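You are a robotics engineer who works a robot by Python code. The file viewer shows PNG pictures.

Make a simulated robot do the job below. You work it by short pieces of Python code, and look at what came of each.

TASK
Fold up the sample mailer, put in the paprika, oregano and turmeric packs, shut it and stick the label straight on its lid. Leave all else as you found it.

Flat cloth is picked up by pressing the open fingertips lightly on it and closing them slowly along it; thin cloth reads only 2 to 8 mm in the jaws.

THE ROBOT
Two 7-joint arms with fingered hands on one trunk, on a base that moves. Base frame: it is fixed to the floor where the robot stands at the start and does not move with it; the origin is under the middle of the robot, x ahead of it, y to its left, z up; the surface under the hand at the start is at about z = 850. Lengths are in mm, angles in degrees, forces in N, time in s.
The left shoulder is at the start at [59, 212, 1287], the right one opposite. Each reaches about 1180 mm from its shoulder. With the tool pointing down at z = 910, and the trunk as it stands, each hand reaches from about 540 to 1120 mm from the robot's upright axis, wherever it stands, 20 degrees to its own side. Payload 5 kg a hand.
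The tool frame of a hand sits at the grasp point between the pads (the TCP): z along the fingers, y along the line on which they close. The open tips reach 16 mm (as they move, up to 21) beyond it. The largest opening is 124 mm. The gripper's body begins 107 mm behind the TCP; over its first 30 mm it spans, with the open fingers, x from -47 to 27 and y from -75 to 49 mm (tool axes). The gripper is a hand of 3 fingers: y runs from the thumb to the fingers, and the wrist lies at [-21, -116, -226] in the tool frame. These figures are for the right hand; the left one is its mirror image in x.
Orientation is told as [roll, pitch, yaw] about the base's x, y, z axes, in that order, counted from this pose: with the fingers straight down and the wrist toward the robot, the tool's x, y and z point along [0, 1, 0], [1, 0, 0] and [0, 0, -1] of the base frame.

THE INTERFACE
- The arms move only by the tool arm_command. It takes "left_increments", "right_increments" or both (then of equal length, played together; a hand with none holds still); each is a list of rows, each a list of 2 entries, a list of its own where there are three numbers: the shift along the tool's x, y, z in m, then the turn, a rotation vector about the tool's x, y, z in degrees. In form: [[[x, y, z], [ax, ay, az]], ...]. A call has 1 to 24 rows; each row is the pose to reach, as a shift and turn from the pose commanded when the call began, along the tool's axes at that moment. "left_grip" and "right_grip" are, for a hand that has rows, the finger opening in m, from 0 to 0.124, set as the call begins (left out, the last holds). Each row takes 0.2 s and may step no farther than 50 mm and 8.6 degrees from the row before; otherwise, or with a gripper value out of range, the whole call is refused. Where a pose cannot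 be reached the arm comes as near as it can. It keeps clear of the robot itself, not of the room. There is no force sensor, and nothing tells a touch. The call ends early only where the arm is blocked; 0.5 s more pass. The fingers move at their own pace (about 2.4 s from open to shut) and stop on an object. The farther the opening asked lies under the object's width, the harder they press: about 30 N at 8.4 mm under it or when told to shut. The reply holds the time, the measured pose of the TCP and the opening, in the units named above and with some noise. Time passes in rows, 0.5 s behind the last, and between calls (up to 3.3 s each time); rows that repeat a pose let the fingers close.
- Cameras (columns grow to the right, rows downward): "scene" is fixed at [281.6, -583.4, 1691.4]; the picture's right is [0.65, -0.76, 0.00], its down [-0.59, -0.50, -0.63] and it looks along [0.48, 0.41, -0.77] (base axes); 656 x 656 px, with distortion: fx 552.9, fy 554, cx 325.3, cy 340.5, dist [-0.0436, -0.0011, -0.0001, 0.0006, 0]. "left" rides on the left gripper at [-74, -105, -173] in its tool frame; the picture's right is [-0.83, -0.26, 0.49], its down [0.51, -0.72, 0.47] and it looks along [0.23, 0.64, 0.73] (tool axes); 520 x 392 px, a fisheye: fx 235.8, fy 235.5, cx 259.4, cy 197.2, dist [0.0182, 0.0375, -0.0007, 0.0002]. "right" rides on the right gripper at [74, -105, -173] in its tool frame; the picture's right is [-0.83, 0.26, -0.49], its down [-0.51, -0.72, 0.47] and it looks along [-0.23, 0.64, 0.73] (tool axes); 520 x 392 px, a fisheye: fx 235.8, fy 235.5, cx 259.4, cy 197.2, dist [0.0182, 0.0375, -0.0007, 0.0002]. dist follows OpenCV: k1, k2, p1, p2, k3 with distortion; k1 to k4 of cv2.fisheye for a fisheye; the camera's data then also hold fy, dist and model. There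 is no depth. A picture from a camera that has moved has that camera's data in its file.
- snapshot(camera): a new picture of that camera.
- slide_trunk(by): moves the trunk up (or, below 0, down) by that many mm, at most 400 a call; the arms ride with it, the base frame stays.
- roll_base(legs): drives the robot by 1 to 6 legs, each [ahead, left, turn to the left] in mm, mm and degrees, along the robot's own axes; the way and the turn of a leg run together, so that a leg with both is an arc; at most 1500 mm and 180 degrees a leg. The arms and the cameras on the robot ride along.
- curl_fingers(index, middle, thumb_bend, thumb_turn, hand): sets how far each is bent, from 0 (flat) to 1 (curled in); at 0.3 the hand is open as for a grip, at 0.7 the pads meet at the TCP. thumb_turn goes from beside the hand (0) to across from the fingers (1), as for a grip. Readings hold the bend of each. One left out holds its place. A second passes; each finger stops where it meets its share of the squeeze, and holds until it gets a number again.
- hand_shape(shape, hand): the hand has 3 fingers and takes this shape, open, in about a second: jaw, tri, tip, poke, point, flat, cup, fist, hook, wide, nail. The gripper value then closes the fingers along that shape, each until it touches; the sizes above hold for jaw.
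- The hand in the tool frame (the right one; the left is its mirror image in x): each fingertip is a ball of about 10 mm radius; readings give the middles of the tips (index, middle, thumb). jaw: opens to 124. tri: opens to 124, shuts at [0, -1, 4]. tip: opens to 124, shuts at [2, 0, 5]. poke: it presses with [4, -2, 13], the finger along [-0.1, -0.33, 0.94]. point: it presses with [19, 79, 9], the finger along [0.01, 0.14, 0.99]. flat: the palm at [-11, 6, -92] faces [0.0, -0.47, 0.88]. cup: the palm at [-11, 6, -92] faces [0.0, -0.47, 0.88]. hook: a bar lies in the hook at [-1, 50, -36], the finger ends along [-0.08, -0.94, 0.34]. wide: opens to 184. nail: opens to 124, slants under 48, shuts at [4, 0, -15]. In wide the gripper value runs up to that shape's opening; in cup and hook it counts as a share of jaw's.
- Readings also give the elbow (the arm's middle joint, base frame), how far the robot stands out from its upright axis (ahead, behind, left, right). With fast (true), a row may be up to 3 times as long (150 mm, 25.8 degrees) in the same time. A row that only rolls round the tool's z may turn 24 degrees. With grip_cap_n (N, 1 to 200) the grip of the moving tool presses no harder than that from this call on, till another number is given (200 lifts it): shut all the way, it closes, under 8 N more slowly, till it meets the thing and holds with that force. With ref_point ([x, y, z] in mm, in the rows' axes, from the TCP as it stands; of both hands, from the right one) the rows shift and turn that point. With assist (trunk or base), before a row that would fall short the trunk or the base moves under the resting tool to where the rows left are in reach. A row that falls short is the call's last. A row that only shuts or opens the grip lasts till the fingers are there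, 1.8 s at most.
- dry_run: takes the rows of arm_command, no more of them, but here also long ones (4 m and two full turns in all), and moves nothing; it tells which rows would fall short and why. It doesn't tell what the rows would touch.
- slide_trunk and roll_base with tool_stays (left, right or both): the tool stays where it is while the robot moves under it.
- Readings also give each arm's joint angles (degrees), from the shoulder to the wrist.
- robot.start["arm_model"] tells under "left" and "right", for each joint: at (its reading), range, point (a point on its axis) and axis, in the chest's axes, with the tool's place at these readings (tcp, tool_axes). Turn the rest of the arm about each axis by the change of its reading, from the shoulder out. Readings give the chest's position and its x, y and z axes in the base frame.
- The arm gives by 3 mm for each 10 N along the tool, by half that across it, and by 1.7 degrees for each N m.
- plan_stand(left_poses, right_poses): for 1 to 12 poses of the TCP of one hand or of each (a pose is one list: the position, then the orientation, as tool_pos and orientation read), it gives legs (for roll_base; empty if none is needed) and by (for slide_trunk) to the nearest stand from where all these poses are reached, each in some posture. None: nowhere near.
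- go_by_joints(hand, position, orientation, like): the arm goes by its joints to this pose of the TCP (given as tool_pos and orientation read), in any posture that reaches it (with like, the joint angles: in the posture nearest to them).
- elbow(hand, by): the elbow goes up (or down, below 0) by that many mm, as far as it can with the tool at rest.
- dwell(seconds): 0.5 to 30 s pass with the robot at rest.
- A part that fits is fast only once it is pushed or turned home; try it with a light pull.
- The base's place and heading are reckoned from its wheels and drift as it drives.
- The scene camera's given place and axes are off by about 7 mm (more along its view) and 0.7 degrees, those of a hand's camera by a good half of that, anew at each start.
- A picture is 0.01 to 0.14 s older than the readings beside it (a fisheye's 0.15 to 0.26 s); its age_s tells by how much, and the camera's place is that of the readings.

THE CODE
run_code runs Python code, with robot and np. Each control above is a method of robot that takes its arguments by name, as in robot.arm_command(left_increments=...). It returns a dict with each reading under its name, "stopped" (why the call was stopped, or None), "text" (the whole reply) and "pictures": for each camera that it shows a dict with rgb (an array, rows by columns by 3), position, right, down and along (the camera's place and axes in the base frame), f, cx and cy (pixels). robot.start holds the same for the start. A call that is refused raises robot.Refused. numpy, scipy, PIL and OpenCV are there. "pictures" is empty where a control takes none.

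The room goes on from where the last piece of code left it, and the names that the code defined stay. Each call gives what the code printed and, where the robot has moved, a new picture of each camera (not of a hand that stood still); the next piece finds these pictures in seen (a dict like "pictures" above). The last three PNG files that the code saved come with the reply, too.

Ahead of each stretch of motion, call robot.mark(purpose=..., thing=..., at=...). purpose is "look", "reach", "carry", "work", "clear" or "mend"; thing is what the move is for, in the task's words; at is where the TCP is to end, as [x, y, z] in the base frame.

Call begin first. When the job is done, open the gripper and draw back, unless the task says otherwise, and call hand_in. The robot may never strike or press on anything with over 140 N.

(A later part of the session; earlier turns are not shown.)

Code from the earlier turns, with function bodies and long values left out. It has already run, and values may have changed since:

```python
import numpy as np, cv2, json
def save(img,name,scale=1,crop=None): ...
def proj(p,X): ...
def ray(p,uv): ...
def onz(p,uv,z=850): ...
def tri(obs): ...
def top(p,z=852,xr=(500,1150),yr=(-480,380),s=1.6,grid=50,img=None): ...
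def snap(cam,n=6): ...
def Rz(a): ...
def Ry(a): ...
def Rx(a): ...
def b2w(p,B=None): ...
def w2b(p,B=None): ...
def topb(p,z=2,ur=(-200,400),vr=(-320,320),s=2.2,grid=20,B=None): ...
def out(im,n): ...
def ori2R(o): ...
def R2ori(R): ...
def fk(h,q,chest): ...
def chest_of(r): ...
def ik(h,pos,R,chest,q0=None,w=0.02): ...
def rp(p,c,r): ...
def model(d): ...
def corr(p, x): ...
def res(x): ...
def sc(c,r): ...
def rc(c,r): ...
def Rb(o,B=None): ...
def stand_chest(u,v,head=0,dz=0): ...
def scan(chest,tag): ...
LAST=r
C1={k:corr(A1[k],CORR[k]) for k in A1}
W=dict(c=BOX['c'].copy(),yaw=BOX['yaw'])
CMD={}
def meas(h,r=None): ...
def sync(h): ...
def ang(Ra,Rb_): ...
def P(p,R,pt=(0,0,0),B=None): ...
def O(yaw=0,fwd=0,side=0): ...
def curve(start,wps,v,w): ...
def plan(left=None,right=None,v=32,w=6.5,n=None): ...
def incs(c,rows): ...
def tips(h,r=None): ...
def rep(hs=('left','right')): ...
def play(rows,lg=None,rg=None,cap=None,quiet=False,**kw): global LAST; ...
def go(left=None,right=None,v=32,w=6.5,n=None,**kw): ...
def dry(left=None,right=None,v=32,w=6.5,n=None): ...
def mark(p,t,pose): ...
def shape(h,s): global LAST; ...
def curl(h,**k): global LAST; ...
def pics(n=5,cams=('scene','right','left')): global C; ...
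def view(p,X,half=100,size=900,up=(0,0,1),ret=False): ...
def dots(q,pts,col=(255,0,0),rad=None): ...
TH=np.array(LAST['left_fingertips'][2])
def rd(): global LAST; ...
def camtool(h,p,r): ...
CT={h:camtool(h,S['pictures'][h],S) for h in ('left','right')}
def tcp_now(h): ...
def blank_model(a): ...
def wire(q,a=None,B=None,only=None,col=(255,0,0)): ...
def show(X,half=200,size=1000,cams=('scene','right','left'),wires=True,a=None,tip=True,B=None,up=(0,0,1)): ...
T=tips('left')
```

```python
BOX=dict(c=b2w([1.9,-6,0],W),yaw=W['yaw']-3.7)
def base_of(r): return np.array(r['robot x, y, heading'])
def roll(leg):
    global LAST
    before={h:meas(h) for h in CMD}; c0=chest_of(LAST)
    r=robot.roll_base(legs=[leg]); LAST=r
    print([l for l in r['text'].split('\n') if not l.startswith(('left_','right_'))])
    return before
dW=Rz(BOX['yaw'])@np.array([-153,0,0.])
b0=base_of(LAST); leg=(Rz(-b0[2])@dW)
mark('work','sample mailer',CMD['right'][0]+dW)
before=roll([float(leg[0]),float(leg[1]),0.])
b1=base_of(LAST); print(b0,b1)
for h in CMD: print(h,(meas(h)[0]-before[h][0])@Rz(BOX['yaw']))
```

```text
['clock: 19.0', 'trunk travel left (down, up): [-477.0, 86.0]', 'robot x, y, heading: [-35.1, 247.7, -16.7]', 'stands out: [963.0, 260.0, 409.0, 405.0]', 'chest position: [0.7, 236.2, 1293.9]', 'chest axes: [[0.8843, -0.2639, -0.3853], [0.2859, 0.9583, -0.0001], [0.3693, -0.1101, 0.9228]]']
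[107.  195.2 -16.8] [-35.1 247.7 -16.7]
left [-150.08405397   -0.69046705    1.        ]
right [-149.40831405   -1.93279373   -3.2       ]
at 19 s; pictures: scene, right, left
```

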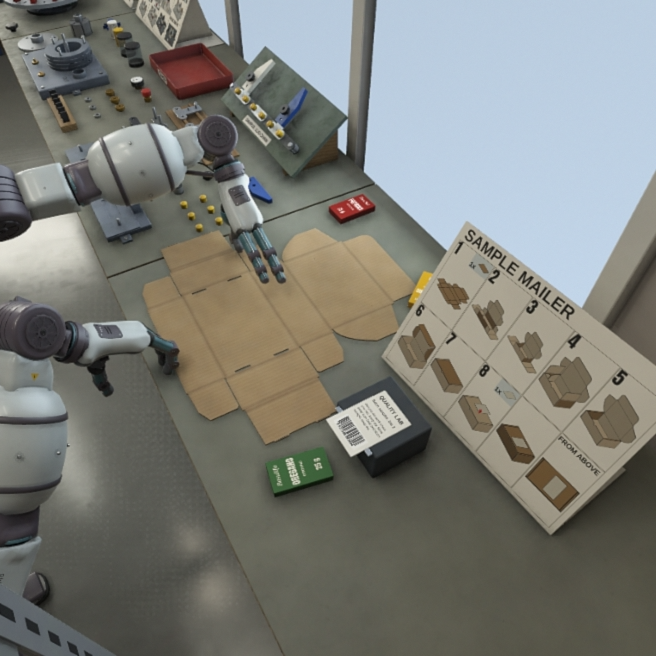

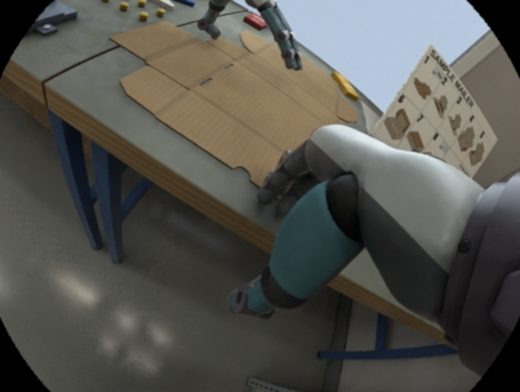

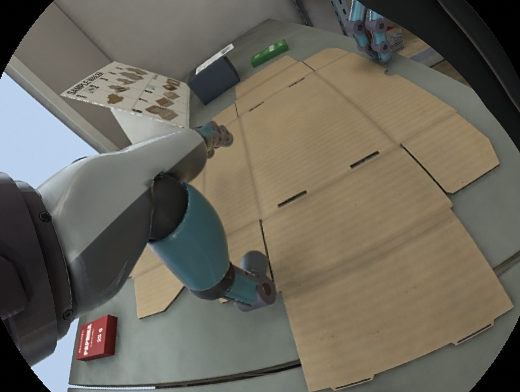

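```python
def shift_cmd(b0,b1):
    Rm=Rz(b1[2]-b0[2]); 
    for h in CMD: CMD[h]=(Rm@(CMD[h][0]-[b0[0],b0[1],0])+[b1[0],b1[1],0],Rm@CMD[h][1])
shift_cmd(b0,b1); rep()
pics(4)
for k,n in zip(['scene','right','left'],'abc'): out(topb(C[k],z=1.7,ur=(-220,400),vr=(-340,340),s=1.8),n+'.png')
```

```text
left tcp [ 83.5 146.5   9.8] err [ 0.5 -1.7  1.1] aerr 0.6 w 133.7 bend [0.01, 0.0, 0.36, 1.0] 
   tips(box) [[74.1, 30.4, 51.2], [106.0, 19.7, 47.0], [78.4, 176.7, 22.9]] tool [[-16.2, 118.9, -29.7], [15.0, 130.9, -24.4], [-3.4, -29.0, -16.0]] 
   q [81.8, 13.9, -28.4, 40.4, 73.6, -88.9, -82.4] elb [-343.  290.  222.]
right tcp [-223.6  -46.    14.4] err [ 2.  -2.7  1.8] aerr 0.9 w 90.0 bend [0.41, 0.42, 0.41, 0.99] 
   tips(box) [[-168.7, -34.0, 9.2], [-168.9, -58.1, 8.7], [-279.7, -49.3, 10.2]] tool [[8.8, 55.5, 5.3], [-15.3, 53.9, 5.8], [-0.1, -56.2, 4.1]] 
   q [37.6, 15.6, -34.6, 127.4, -0.6, -100.6, 37.8] elb [-572. -359.   -5.]
at 19 s; pictures: a.png, b.png, c.png
```

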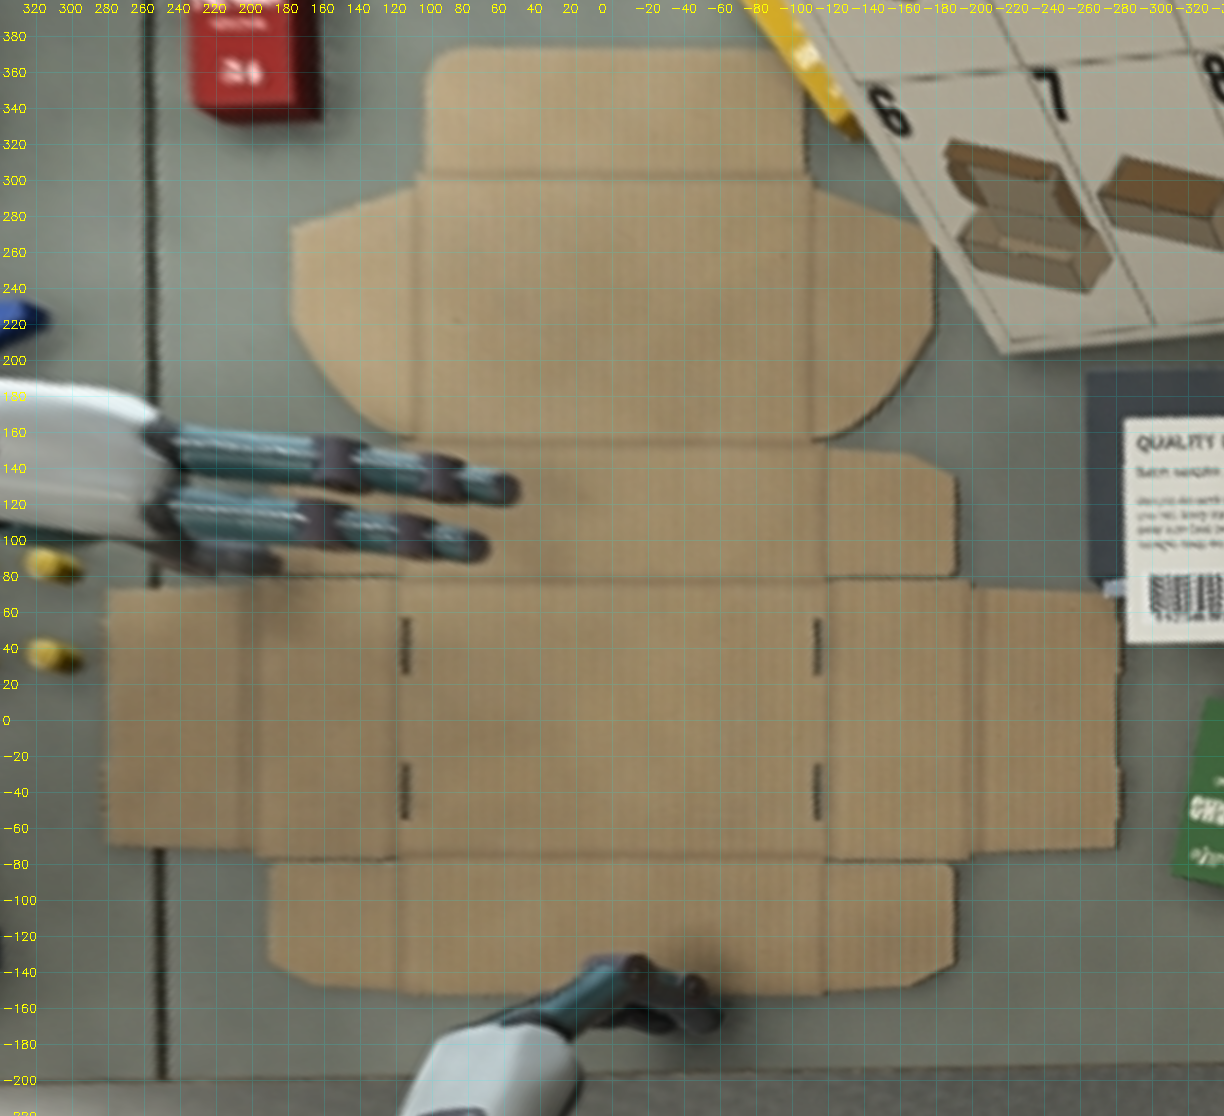

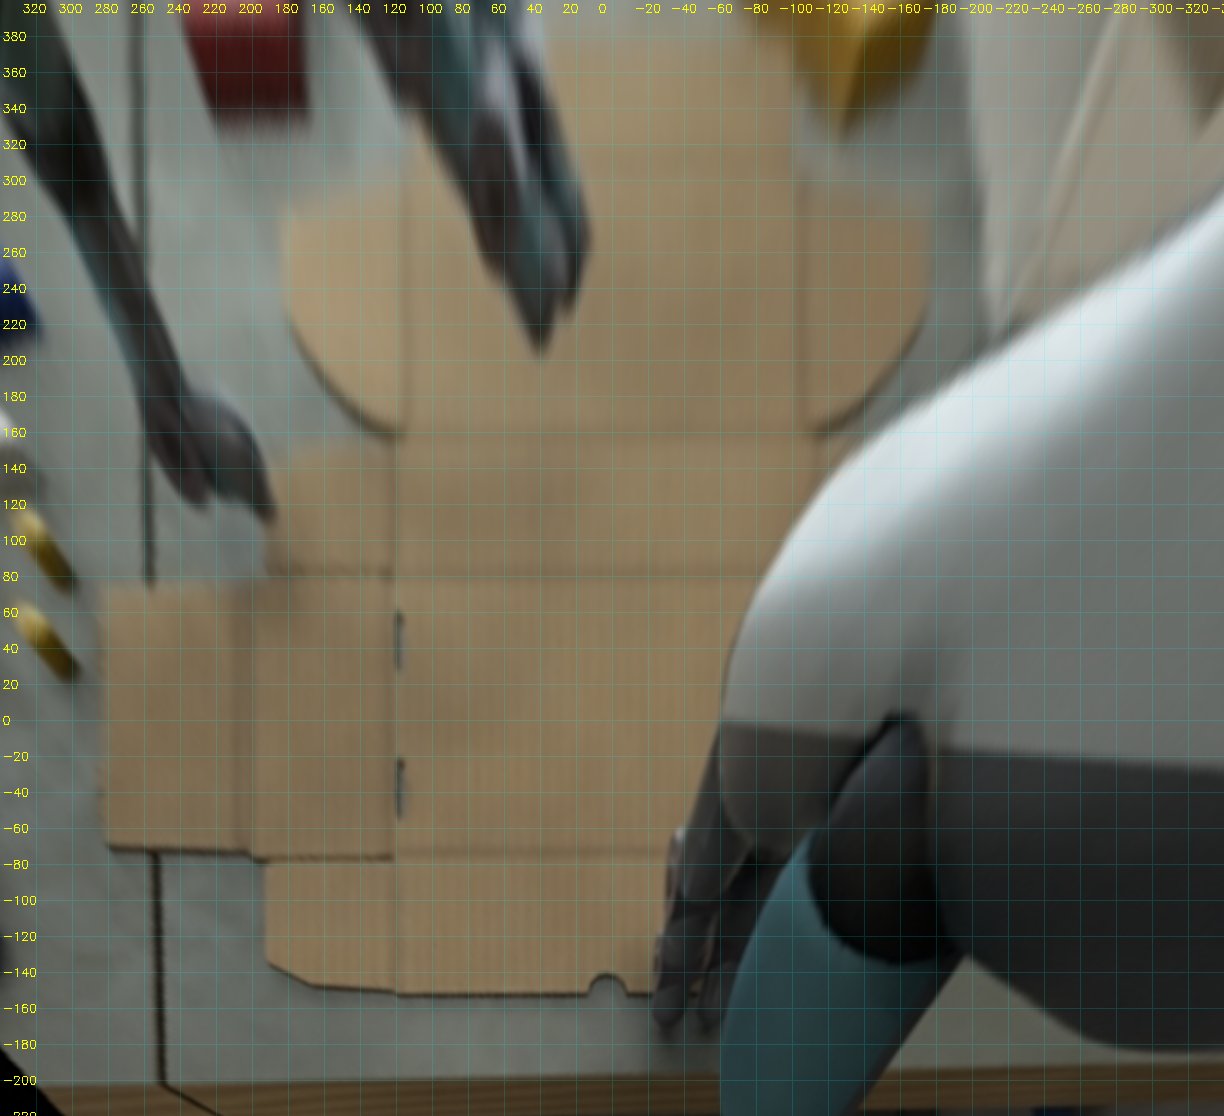

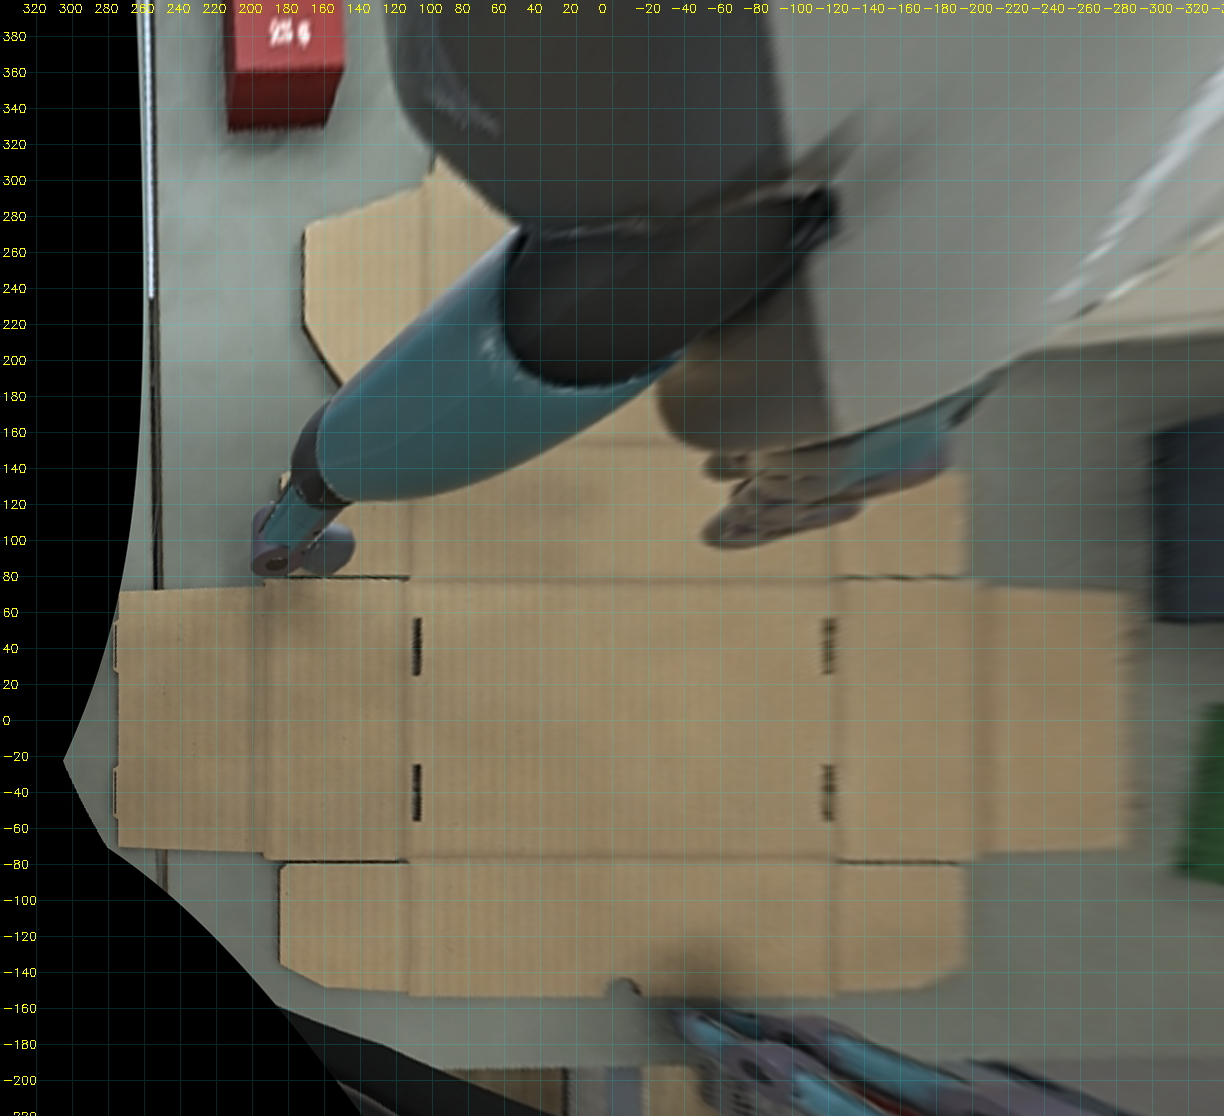

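```python
FR=np.array([-3.6,55,5.2])   # middle between the right index and middle tips
TH=np.array([-3.2,-29,-16.2])
Rg=P([93,-230,7.5],O(0,-7),FR)
mark('reach','sample mailer',Rg)
go(left=[P([92,212,26],O(-86,6),TH),P([94,222,18],O(-86,6),TH),P([94,222,6.5],O(-86,6),TH)+(5,)],
   right=[P([-150,-55,34],O(0,-2),FR),P([75,-220,40],O(0,-7),FR),P([93,-230,20],O(0,-7),FR)+(12,),Rg+(5,)],v=36)
```

```text
["left joints allow a turn about the tool's z of: [0.0, -200.0]", "right joints allow a turn about the tool's z of: [150.0, -140.0]"]
left tcp [101.4 189.1  -3.7] err [ 2.1 -2.7  2.9] aerr 0.8 w 133.5 bend [0.01, 0.0, 0.37, 1.0] 
   tips(box) [[92.2, 72.9, 37.5], [124.1, 62.3, 33.3], [96.2, 219.2, 9.4]] tool [[-16.2, 118.9, -29.7], [15.0, 130.9, -24.4], [-3.4, -29.0, -16.0]] 
   q [87.9, 12.3, -28.1, 24.2, 73.1, -88.0, -92.8] elb [-321.  278.  267.]
right tcp [  38.1 -230.9   24.4] err [-1.  -4.5  5. ] aerr 0.8 w 90.4 bend [0.41, 0.41, 0.41, 0.99] 
   tips(box) [[92.7, -222.7, 12.9], [91.5, -246.8, 13.5], [-18.2, -230.4, 26.6]] tool [[8.8, 55.5, 5.3], [-15.4, 54.5, 4.9], [-0.1, -56.2, 4.1]] 
   q [57.4, 19.6, -17.3, 90.5, 17.8, -89.4, 20.3] elb [-431. -388.   81.]
at 22 s; pictures: scene, right, left
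```

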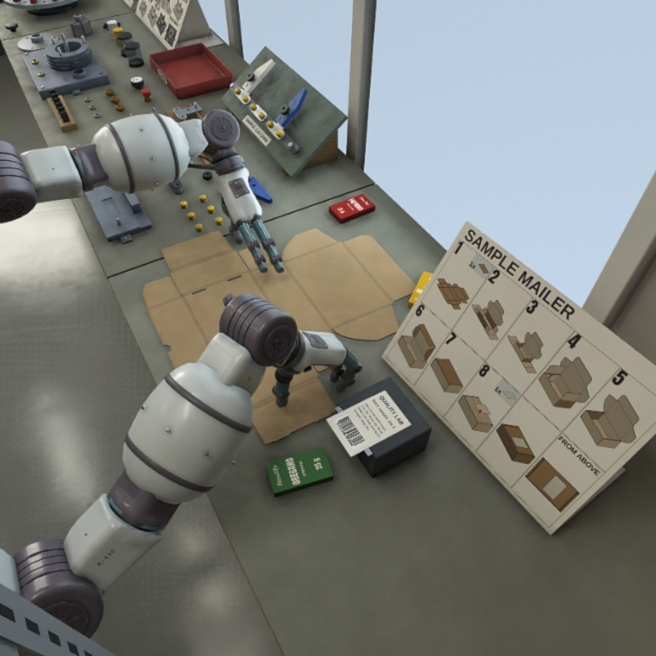

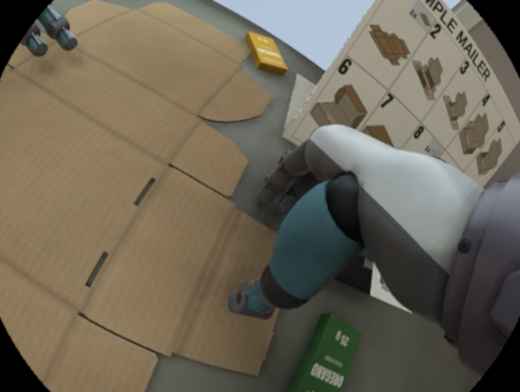

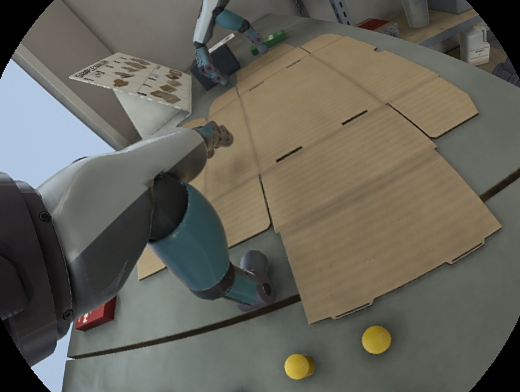

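```python
rd()
pics(4); T=tips('right')
for k,n in zip(['scene','right','left'],'abc'):
    out(dots(view(C[k],T[0],70,700),T,rad=10)['rgb'],n+'.png')
```

```text
left tcp [101.4 189.1  -3.8] err [ 2.1 -2.7  2.8] aerr 0.8 w 133.5 bend [0.01, 0.0, 0.37, 1.0] 
   tips(box) [[92.2, 72.9, 37.4], [124.1, 62.3, 33.2], [96.2, 219.2, 9.3]] tool [[-16.2, 118.9, -29.7], [15.0, 130.9, -24.4], [-3.4, -29.0, -16.0]] 
   q [87.9, 12.3, -28.1, 24.1, 73.1, -88.0, -92.9] elb [-321.  278.  267.]
right tcp [  38.1 -230.6   24.3] err [-1.  -4.2  4.9] aerr 0.8 w 90.4 bend [0.41, 0.41, 0.41, 0.99] 
   tips(box) [[92.7, -222.3, 12.8], [91.5, -246.5, 13.4], [-18.2, -230.1, 26.5]] tool [[8.8, 55.5, 5.3], [-15.4, 54.5, 4.9], [-0.1, -56.2, 4.1]] 
   q [57.4, 19.6, -17.3, 90.5, 17.8, -89.4, 20.3] elb [-431. -388.   81.]
at 23 s; pictures: scene, a.png, b.png, c.png
```

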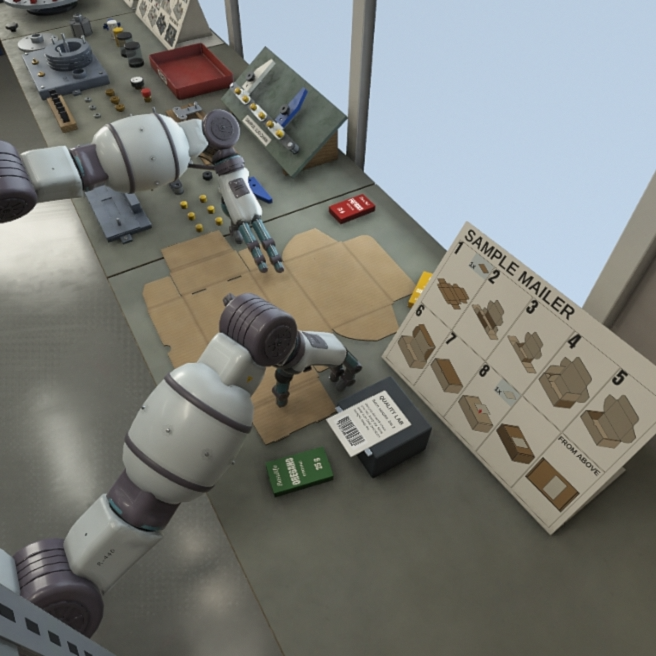

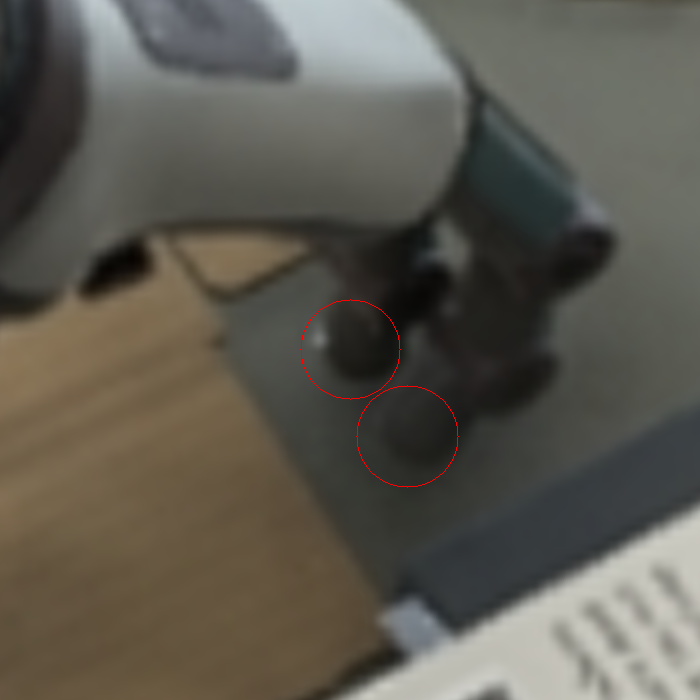

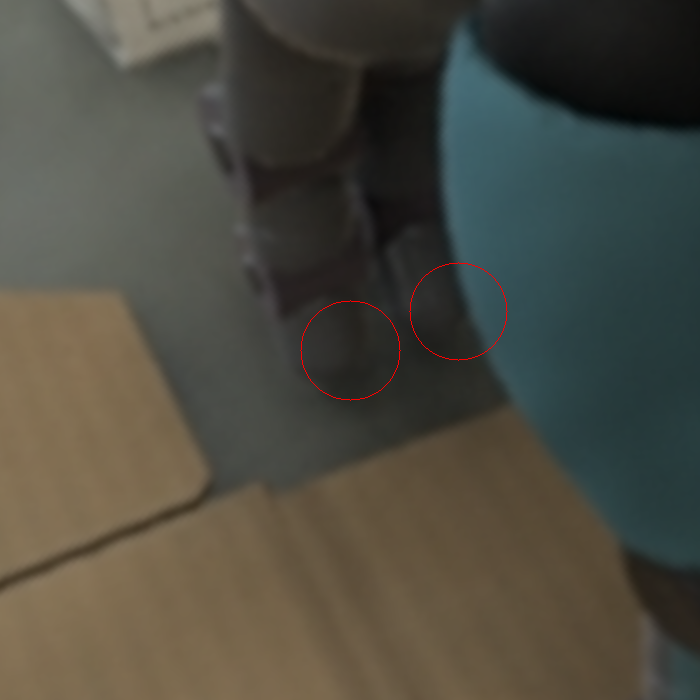

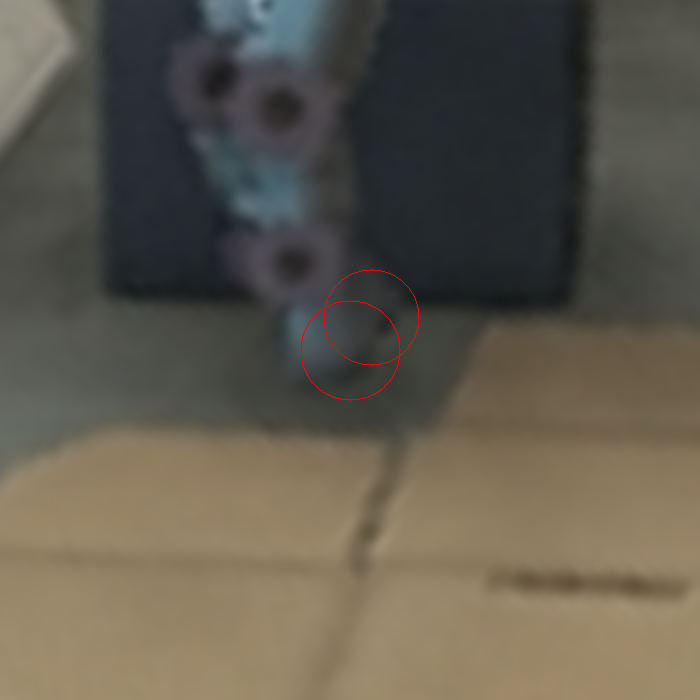

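```python
def rel(h,d,B=None): 
    B=B or BOX; return (CMD[h][0]+Rz(B['yaw'])@np.array(d,float),CMD[h][1])
mark('work','sample mailer',rel('right',[-165,0,-3]))
go(left=[rel('left',[-10,0,0])],right=[rel('right',[-7,0,-3.5])],v=5)
```

```text
["left joints allow a turn about the tool's z of: [10.0, -210.0]", "right joints allow a turn about the tool's z of: [160.0, -150.0]"]
left tcp [ 92.1 189.1  -3.5] err [ 2.8 -2.6  3.1] aerr 0.8 w 133.1 bend [0.01, 0.0, 0.37, 1.0] 
   tips(box) [[82.9, 72.9, 37.7], [114.8, 62.3, 33.5], [87.1, 218.8, 10.6]] tool [[-16.2, 118.9, -29.7], [15.0, 130.9, -24.4], [-3.3, -28.4, -16.9]] 
   q [84.9, 14.0, -27.7, 30.8, 73.3, -88.9, -89.7] elb [-334.  294.  245.]
right tcp [  32.4 -230.3   21.4] err [ 0.4 -3.9  5.5] aerr 0.8 w 90.4 bend [0.41, 0.41, 0.41, 0.99] 
   tips(box) [[87.1, -222.1, 9.9], [85.9, -246.3, 10.5], [-23.9, -229.9, 23.6]] tool [[8.8, 55.5, 5.3], [-15.4, 54.5, 4.9], [-0.1, -56.2, 4.1]] 
   q [56.5, 19.7, -17.3, 91.6, 17.6, -89.6, 20.6] elb [-437. -392.   78.]
at 24 s; pictures: scene, right, left
```

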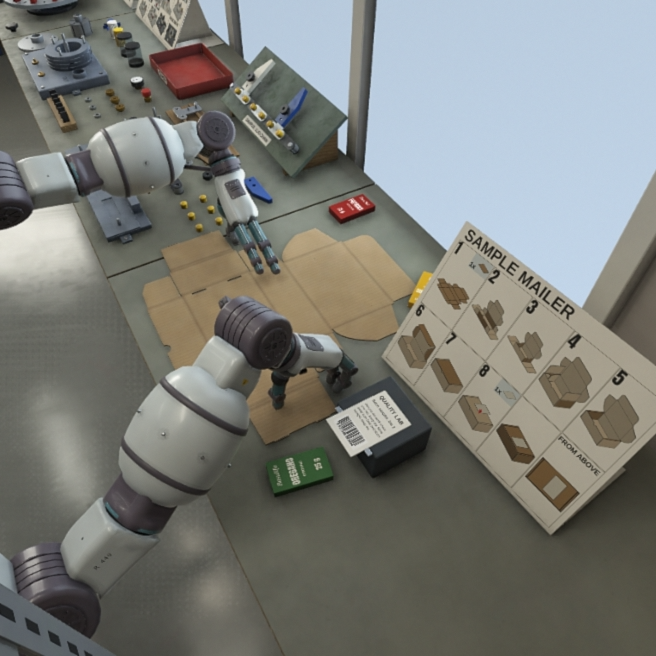

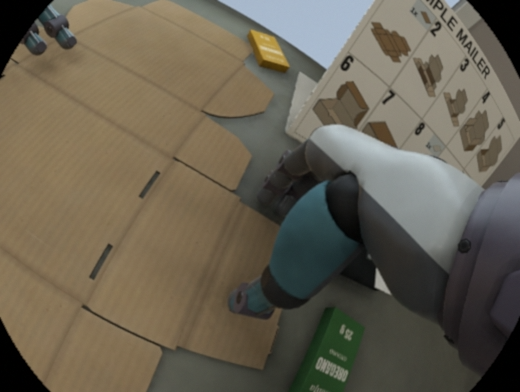

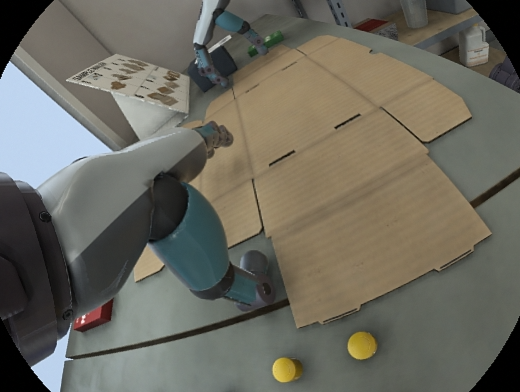

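```python
def adj(h,d): CMD[h]=rel(h,d)
adj('right',[-1,-4.2,4.9]); adj('left',[2,-2.7,1.5])
go(left=[rel('left',[-5,0,-0.5]),rel('left',[-161,0,-0.5])+(16,)],right=[rel('right',[-5,0,-1.8]),rel('right',[-161,0,-1.8])+(16,)],v=4)
```

```text
["left joints allow a turn about the tool's z of: [120.0, -200.0]", "right joints allow a turn about the tool's z of: [40.0, -220.0]"]
left tcp [-69.4 189.8  -3.8] err [0.3 0.8 1.8] aerr 0.7 w 133.4 bend [0.01, 0.0, 0.37, 1.0] 
   tips(box) [[-78.7, 73.6, 37.4], [-46.8, 63.1, 33.2], [-74.8, 219.6, 10.0]] tool [[-16.2, 118.9, -29.7], [15.0, 130.9, -24.4], [-3.6, -28.5, -16.7]] 
   q [59.8, 27.9, -22.8, 79.5, 77.9, -92.2, -68.3] elb [-485.  394.  113.]
right tcp [-127.5 -230.    19.4] err [2.4 0.6 0.4] aerr 1.7 w 90.0 bend [0.41, 0.41, 0.41, 0.99] 
   tips(box) [[-73.9, -221.6, 9.2], [-74.2, -245.2, 9.5], [-183.9, -229.4, 20.6]] tool [[9.0, 54.2, 5.1], [-14.6, 54.2, 4.8], [-0.1, -56.2, 4.1]] 
   q [39.9, 24.6, -14.7, 118.0, 17.1, -97.4, 27.2] elb [-550. -438.   27.]
at 27 s; pictures: scene, right, left
```

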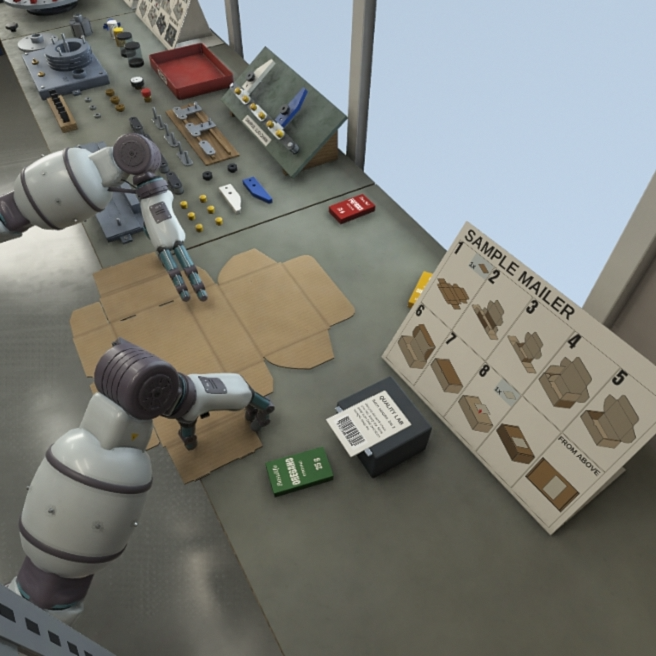

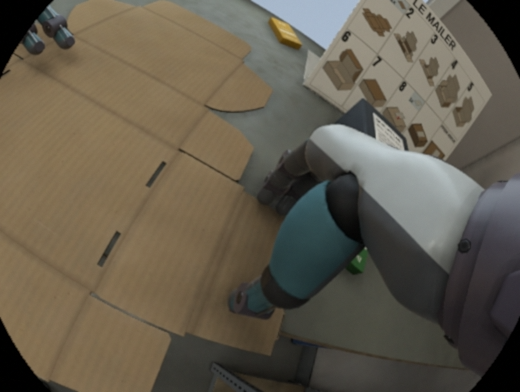

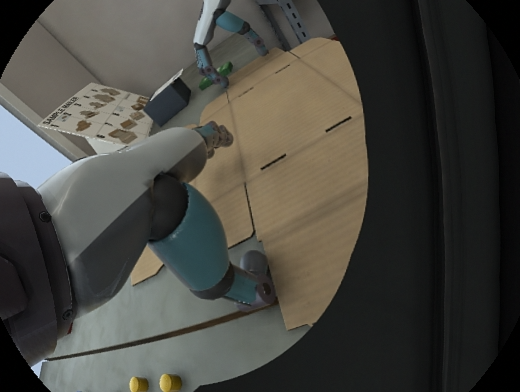

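```python
def movebox(du,dv,dyaw=0):
    global BOX; BOX=dict(c=b2w([du,dv,0]),yaw=BOX['yaw']+dyaw)
movebox(-153,0)
pics(4)
for k,n in zip(['scene','right'],'abc'): out(topb(C[k],z=1.7,ur=(-180,400),vr=(-340,340),s=1.8),n+'.png')
```

```text
at 27 s; pictures: a.png, b.png
```

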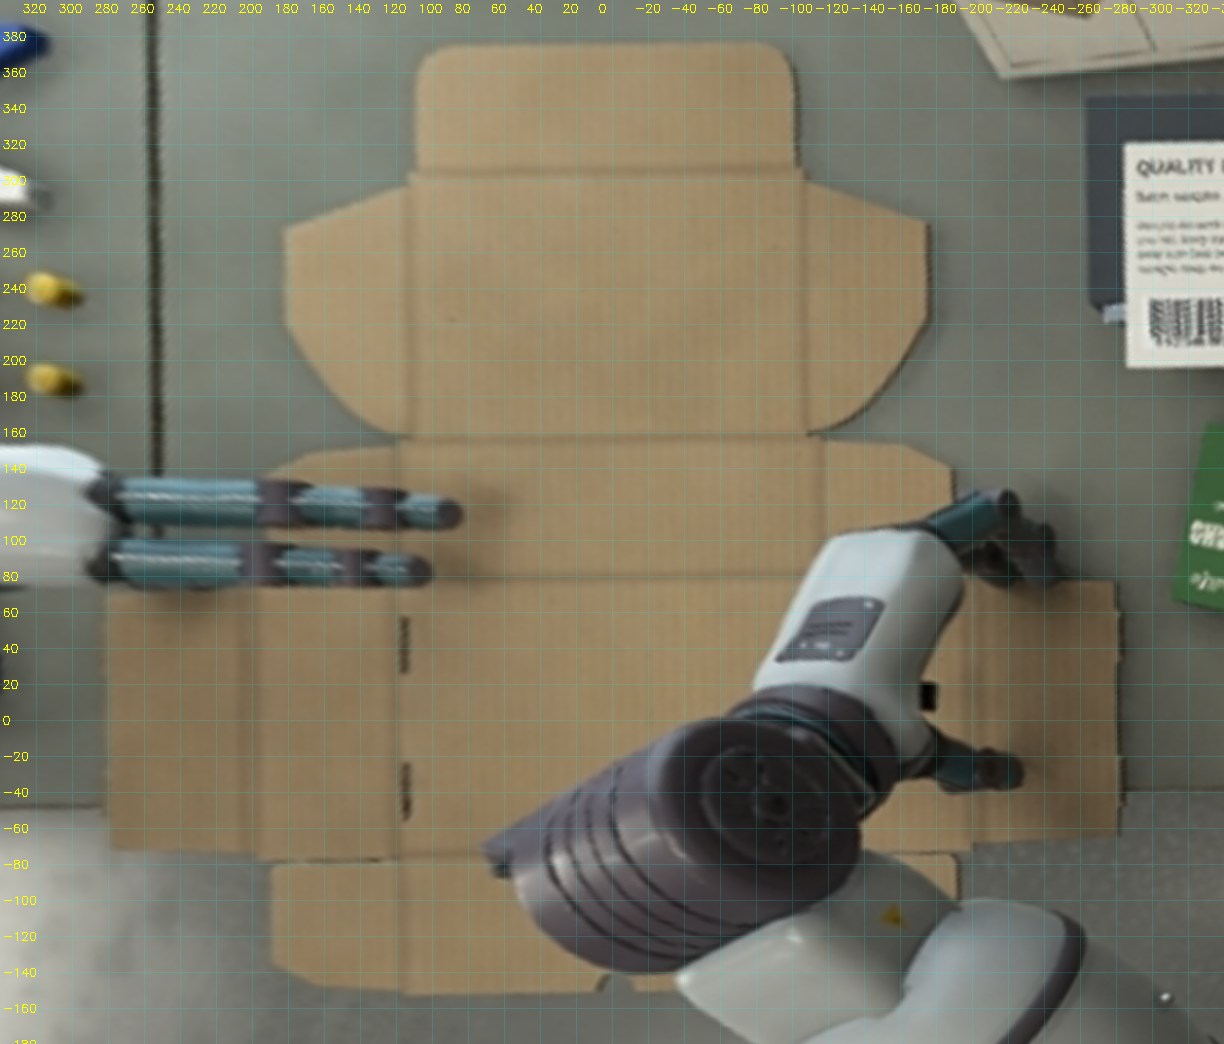

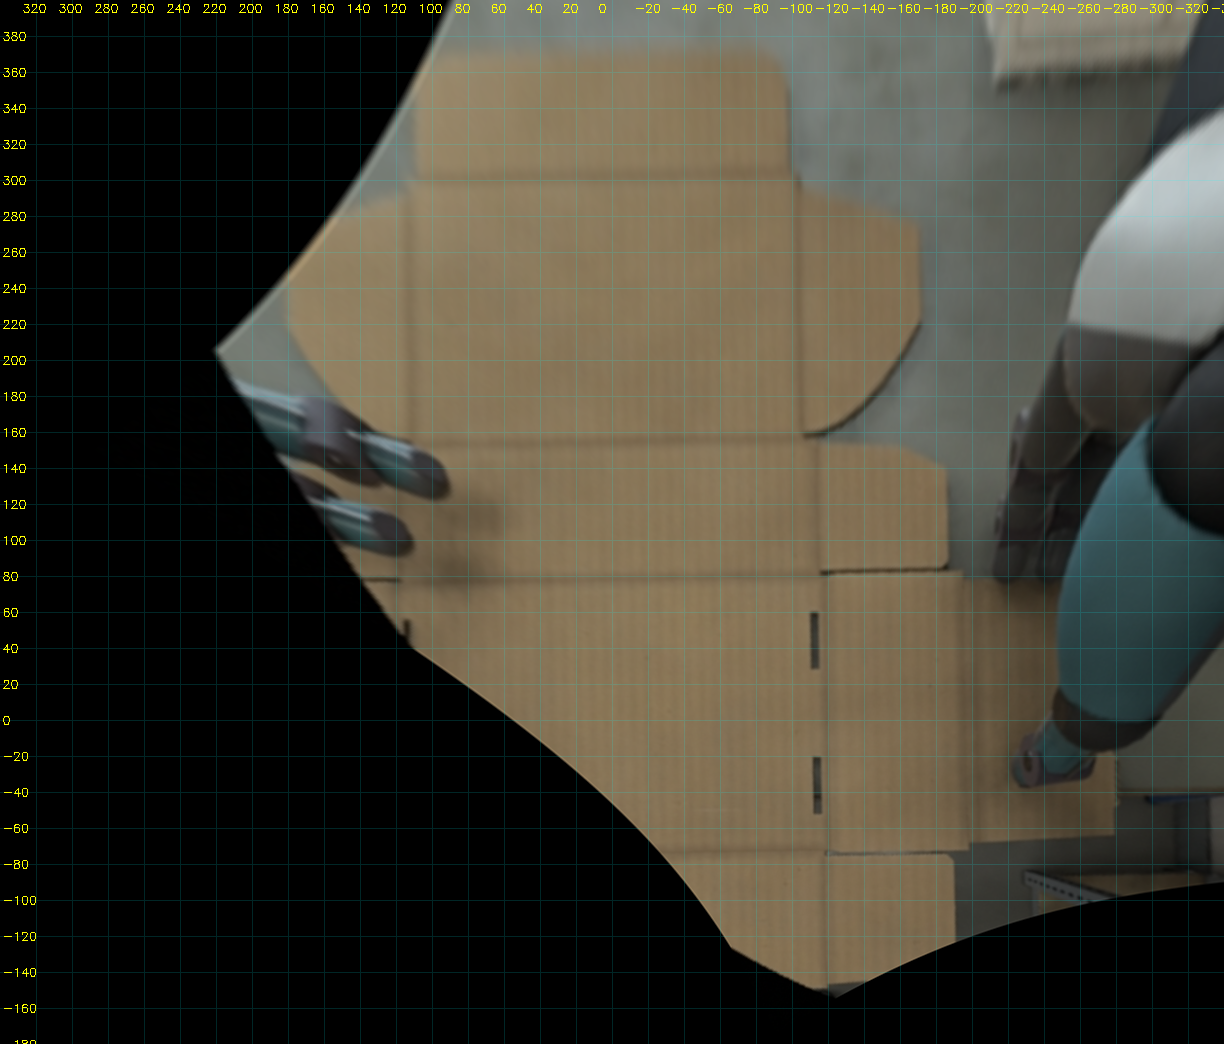

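```python
movebox(2.7,0.5,0.75)
print('robot',w2b([*base_of(LAST)[:2],851]))
RT=np.array([0,-56,4.])
Lh=[P([72,205,32],O(-82,6),TH),P([38,92,32],O(-52,6),TH),P([35,85,20],O(-50,6),TH)+(10,),P([35,85,7],O(-50,6),TH)+(5,)]
Rw=[P([-45,-222,55],O(3,0),RT),P([-178,-110,40],O(15,40),RT),P([-186,-78,-30],O(18,50),RT),P([-138,-70,-42],O(18,50),RT)+(18,)]
dry(left=Lh,right=Rw)
def chk(h,poses):
    q=np.array(LAST[h+'_joint angles'])
    for p in poses:
        q,e=ik(h,p[0],p[1],chest_of(LAST),q); pts=fk(h,q,chest_of(LAST))[2]
        print(h,'e%.0f'%e,q.round(0),'elb',w2b(pts[3]).round(0),'wr',w2b(pts[5]).round(0),'cam',w2b(p[0]+p[1]@CT[h][0]).round(0))
chk('right',Rw); chk('left',Lh)
```

```text
robot [-648.70031159  -43.91032832    0.        ]
13 rows: right hand would fall short: row 7 (row 7: joint 4 at its end (1 is at the shoulder); short by 21.0 mm and 4.0 degrees; another posture of the arm reaches the last pose; with assist the robot looks for a place from which the rows are in reach)
left fingertips at the last pose, as now bent (base frame): [[689.0, 0.0, 888.0], [722.0, -2.0, 883.0], [651.0, 141.0, 860.0]]
right fingertips at the last pose, as now bent (base frame): [[512.0, 59.0, 890.0], [511.0, 35.0, 890.0], [441.0, 52.0, 806.0]]
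right e0 [ 40.  26. -15. 123.  18. -96.  25.] elb [-409. -443.   30.] wr [-104. -246.  285.] cam [ -97. -150.  235.]
right e25 [ 26.  48. -51. 141. -39. -58.  71.] elb [-519. -585.   94.] wr [-350. -179.  148.] cam [-344.  -77.  147.]
right e0 [ 20.  45. -55. 134. -61. -51.  83.] elb [-558. -571.   78.] wr [-383. -165.   72.] cam [-369.  -59.   49.]
right e0 [ 25.  43. -54. 129. -57. -48.  83.] elb [-529. -555.   66.] wr [-335. -157.   60.] cam [-321.  -51.   37.]
left e0 [ 59.  28. -21.  85.  76. -90. -61.] elb [-337.  398.  109.] wr [ 81. 316. 231.] cam [ -9. 286. 179.]
left e0 [ 48.  19. -19. 103.  49. -81. -26.] elb [-385.  329.   40.] wr [ -9. 192. 231.] cam [-73. 121. 179.]
left e0 [ 47.  19. -19. 103.  47. -80. -24.] elb [-393.  323.   33.] wr [-16. 184. 219.] cam [-77. 111. 167.]
left e0 [ 46.  19. -20. 103.  46. -79. -25.] elb [-398.  322.   30.] wr [-16. 184. 206.] cam [-77. 111. 154.]
at 27 s; pictures: scene
```

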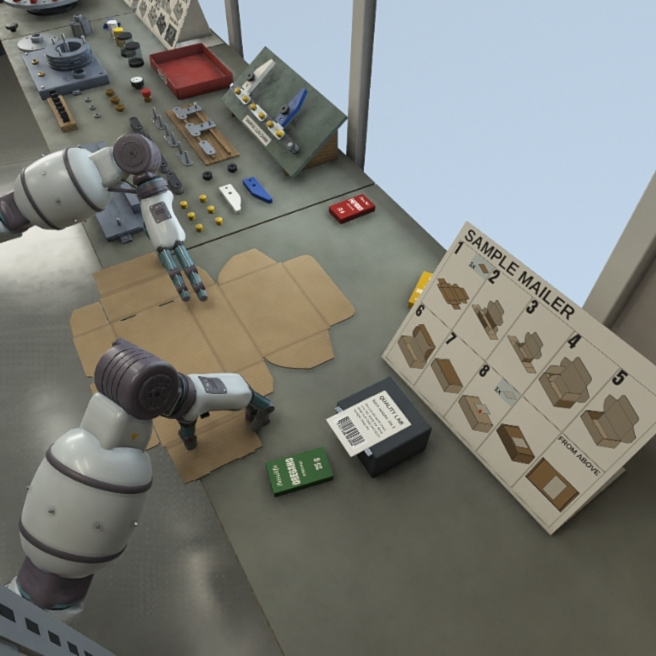

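```python
def topw(p,z,ur,vr,s): return topb(p,z=z,ur=ur,vr=vr,s=s,grid=100)
out(view(C['left'],b2w([-100,-800,0]),600,900)['rgb'],'a.png')
out(view(C['right'],b2w([-100,-700,-500]),600,900)['rgb'],'b.png')
for uv in [(0,590),(85,656),(0,640)]:
    print([w2b(onz(C['scene'],uv,z)).round(0).tolist() for z in (1500,1300,1000,500,0)])
print('cam',w2b(C['scene']['position']))
Rw=[P([-45,-222,55],O(0,0),RT),P([-150,-120,32],O(0,35),RT),P([-182,-75,-5],O(0,48),RT),P([-176,-65,-38],O(0,50),RT),P([-138,-65,-42],O(0,50),RT)+(18,)]
dry(left=Lh,right=Rw);chk('right',Rw)
```

```text
[[-136.0, -627.0, 649.0], [-207.0, -528.0, 449.0], [-314.0, -379.0, 149.0], [-492.0, -131.0, -351.0], [-670.0, 117.0, -851.0]]
[[-116.0, -660.0, 649.0], [-167.0, -595.0, 449.0], [-243.0, -498.0, 149.0], [-370.0, -337.0, -351.0], [-496.0, -175.0, -851.0]]
[[-139.0, -643.0, 649.0], [-213.0, -560.0, 449.0], [-325.0, -435.0, 149.0], [-511.0, -228.0, -351.0], [-697.0, -21.0, -851.0]]
cam [ -67.37565749 -722.17572032  841.312212  ]
12 rows: every row is in reach
left fingertips at the last pose, as now bent (base frame): [[689.0, 0.0, 888.0], [722.0, -2.0, 883.0], [651.0, 141.0, 860.0]]
right fingertips at the last pose, as now bent (base frame): [[512.0, 41.0, 890.0], [504.0, 18.0, 890.0], [443.0, 57.0, 806.0]]
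right e0 [ 40.  25. -15. 123.  16. -97.  28.] elb [-409. -439.   28.] wr [-105. -243.  285.] cam [ -93. -147.  235.]
right e5 [ 18.  28. -35. 141. -34. -70.  49.] elb [-578. -458.    2.] wr [-329. -139.  181.] cam [-292.  -45.  152.]
right e0 [ 10.  27. -44. 136. -63. -60.  66.] elb [-639. -450.    2.] wr [-393.  -96.  104.] cam [-348.   -0.   80.]
right e0 [ 10.  26. -46. 131. -69. -57.  73.] elb [-643. -445.    0.] wr [-390.  -86.   64.] cam [-345.   10.   41.]
right e0 [ 14.  25. -44. 128. -66. -56.  72.] elb [-614. -438.   -6.] wr [-352.  -86.   60.] cam [-307.   10.   37.]
at 27 s; pictures: scene, a.png, b.png
```

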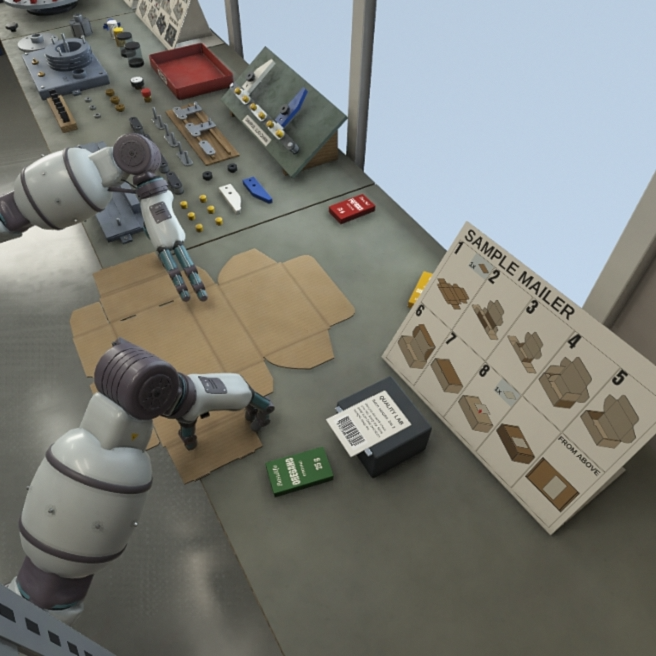

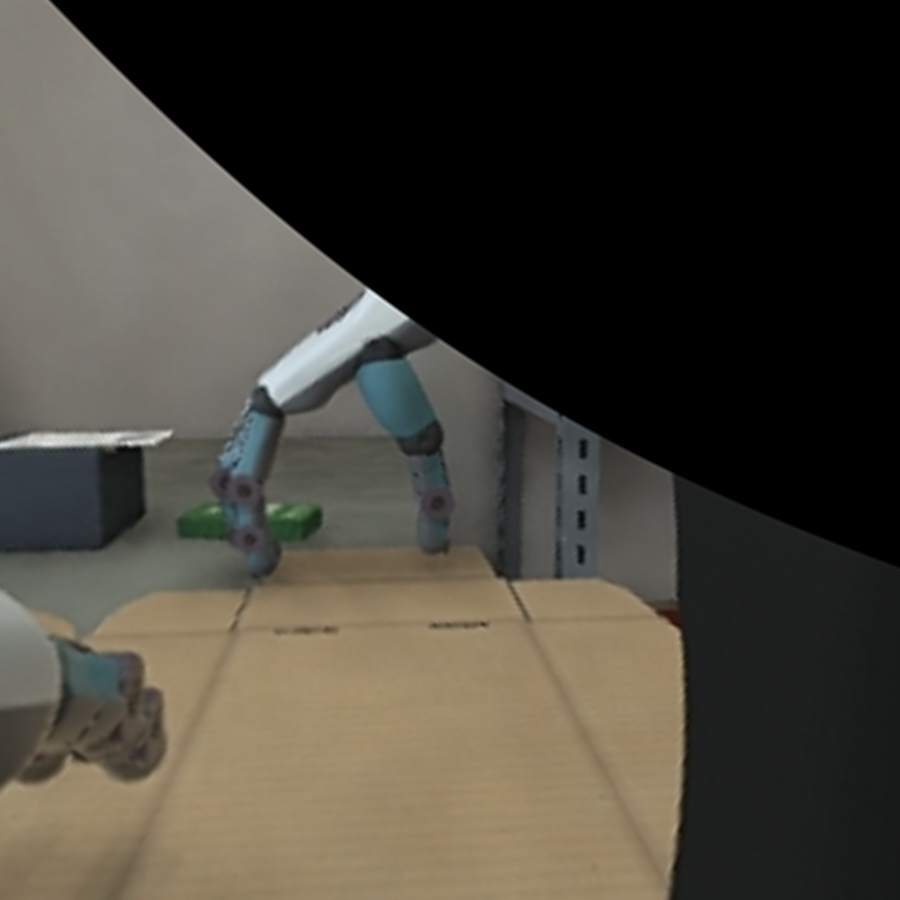

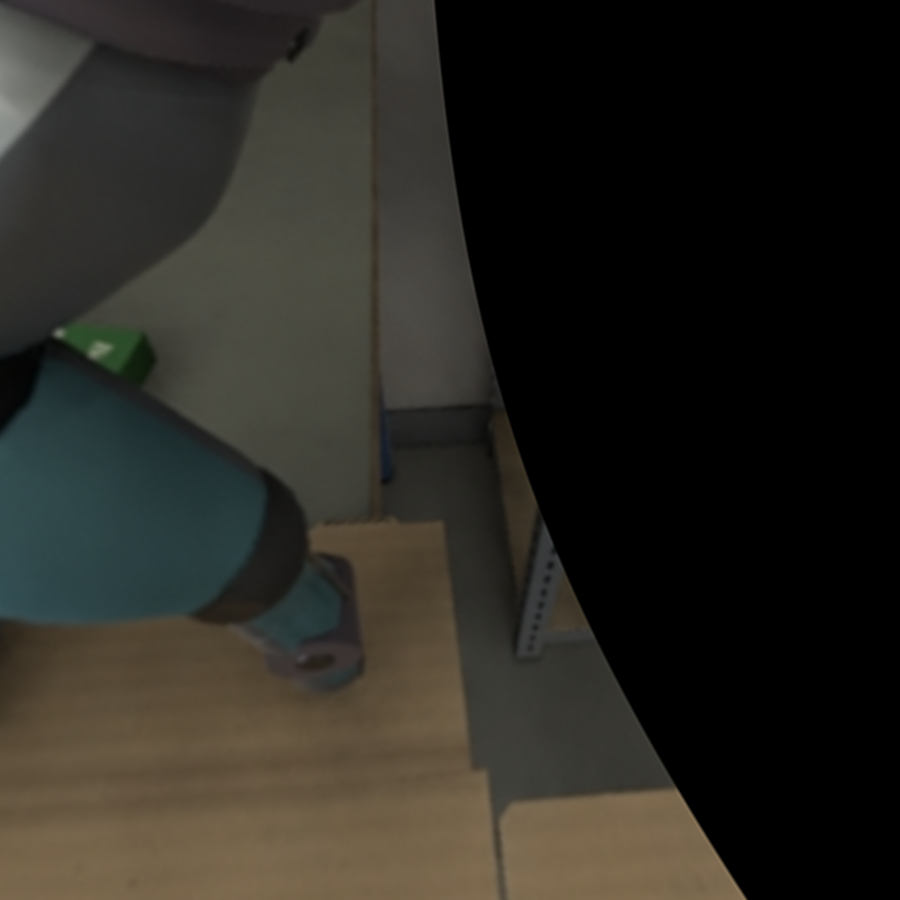

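```python
q=view(C['right'],b2w([-100,-700,-500]),600,900)
for uv in [(517,657),(540,657),(592,640),(492,455)]: print(w2b(onz(q,uv,0)).round(0))
q2=view(C['left'],b2w([-100,-800,0]),600,900)
for uv in [(560,500),(598,500)]:
    v=ray(q2,uv); o=w2b(q2['position']); d=v@Rz(BOX['yaw']); print([(o+d*(vv-o[1])/d[1]).round(0).tolist() for vv in (-550,-600,-650)])
```

```text
[-199. -543. -851.]
[-236. -541. -851.]
[-325. -563. -851.]
[-201. -954. -851.]
[[-194.0, -550.0, -20.0], [-205.0, -600.0, -30.0], [-217.0, -650.0, -41.0]]
[[-235.0, -550.0, -21.0], [-248.0, -600.0, -31.0], [-262.0, -650.0, -41.0]]
at 27 s; pictures: none, as the robot has not moved
```

```python
print(LAST['stands out'])
mark('reach','sample mailer',CMD['right'])
b0=base_of(LAST); leg=Rz(-b0[2])@Rz(BOX['yaw'])@np.array([0,100,0.])
before={h:meas(h) for h in CMD}
LAST=robot.roll_base(legs=[[float(leg[0]),float(leg[1]),0.]],tool_stays='both')
print([l for l in LAST['text'].split('\n') if not l.startswith(('left_','right_'))]); rep()
```

```text
[818.0, 260.0, 511.0, 488.0]
['clock: 30.0', 'trunk travel left (down, up): [-477.0, 86.0]', 'robot x, y, heading: [-4.4, 342.6, -16.6]', 'stands out: [816.0, 260.0, 467.0, 544.0]', 'chest position: [34.2, 330.3, 1294.5]', 'chest axes: [[0.8845, -0.264, -0.3847], [0.2859, 0.9583, -0.0003], [0.3687, -0.1097, 0.923]]']
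left tcp [ 84.2 188.2  -4.2] err [1.1 0.8 1.4] aerr 0.8 w 133.5 bend [0.01, 0.0, 0.37, 1.0] 
   tips(box) [[73.5, 72.2, 37.0], [105.2, 61.2, 32.8], [79.3, 218.0, 9.7]] tool [[-16.2, 118.9, -29.7], [15.0, 130.9, -24.4], [-3.6, -28.5, -16.7]] 
   q [60.3, 22.0, -26.7, 82.3, 73.5, -89.4, -61.7] elb [-312.  450.  100.]
right tcp [  18.7 -232.8   20. ] err [ 1.3 -1.4  1. ] aerr 1.5 w 89.9 bend [0.41, 0.41, 0.41, 0.99] 
   tips(box) [[72.3, -225.0, 9.6], [71.8, -248.6, 10.0], [-37.7, -231.6, 21.4]] tool [[9.0, 54.2, 5.1], [-14.6, 54.2, 4.8], [-0.1, -56.2, 4.1]] 
   q [35.9, 31.1, -5.6, 116.7, 25.1, -93.3, 21.5] elb [-439. -391.   45.]
at 30 s; pictures: scene
```

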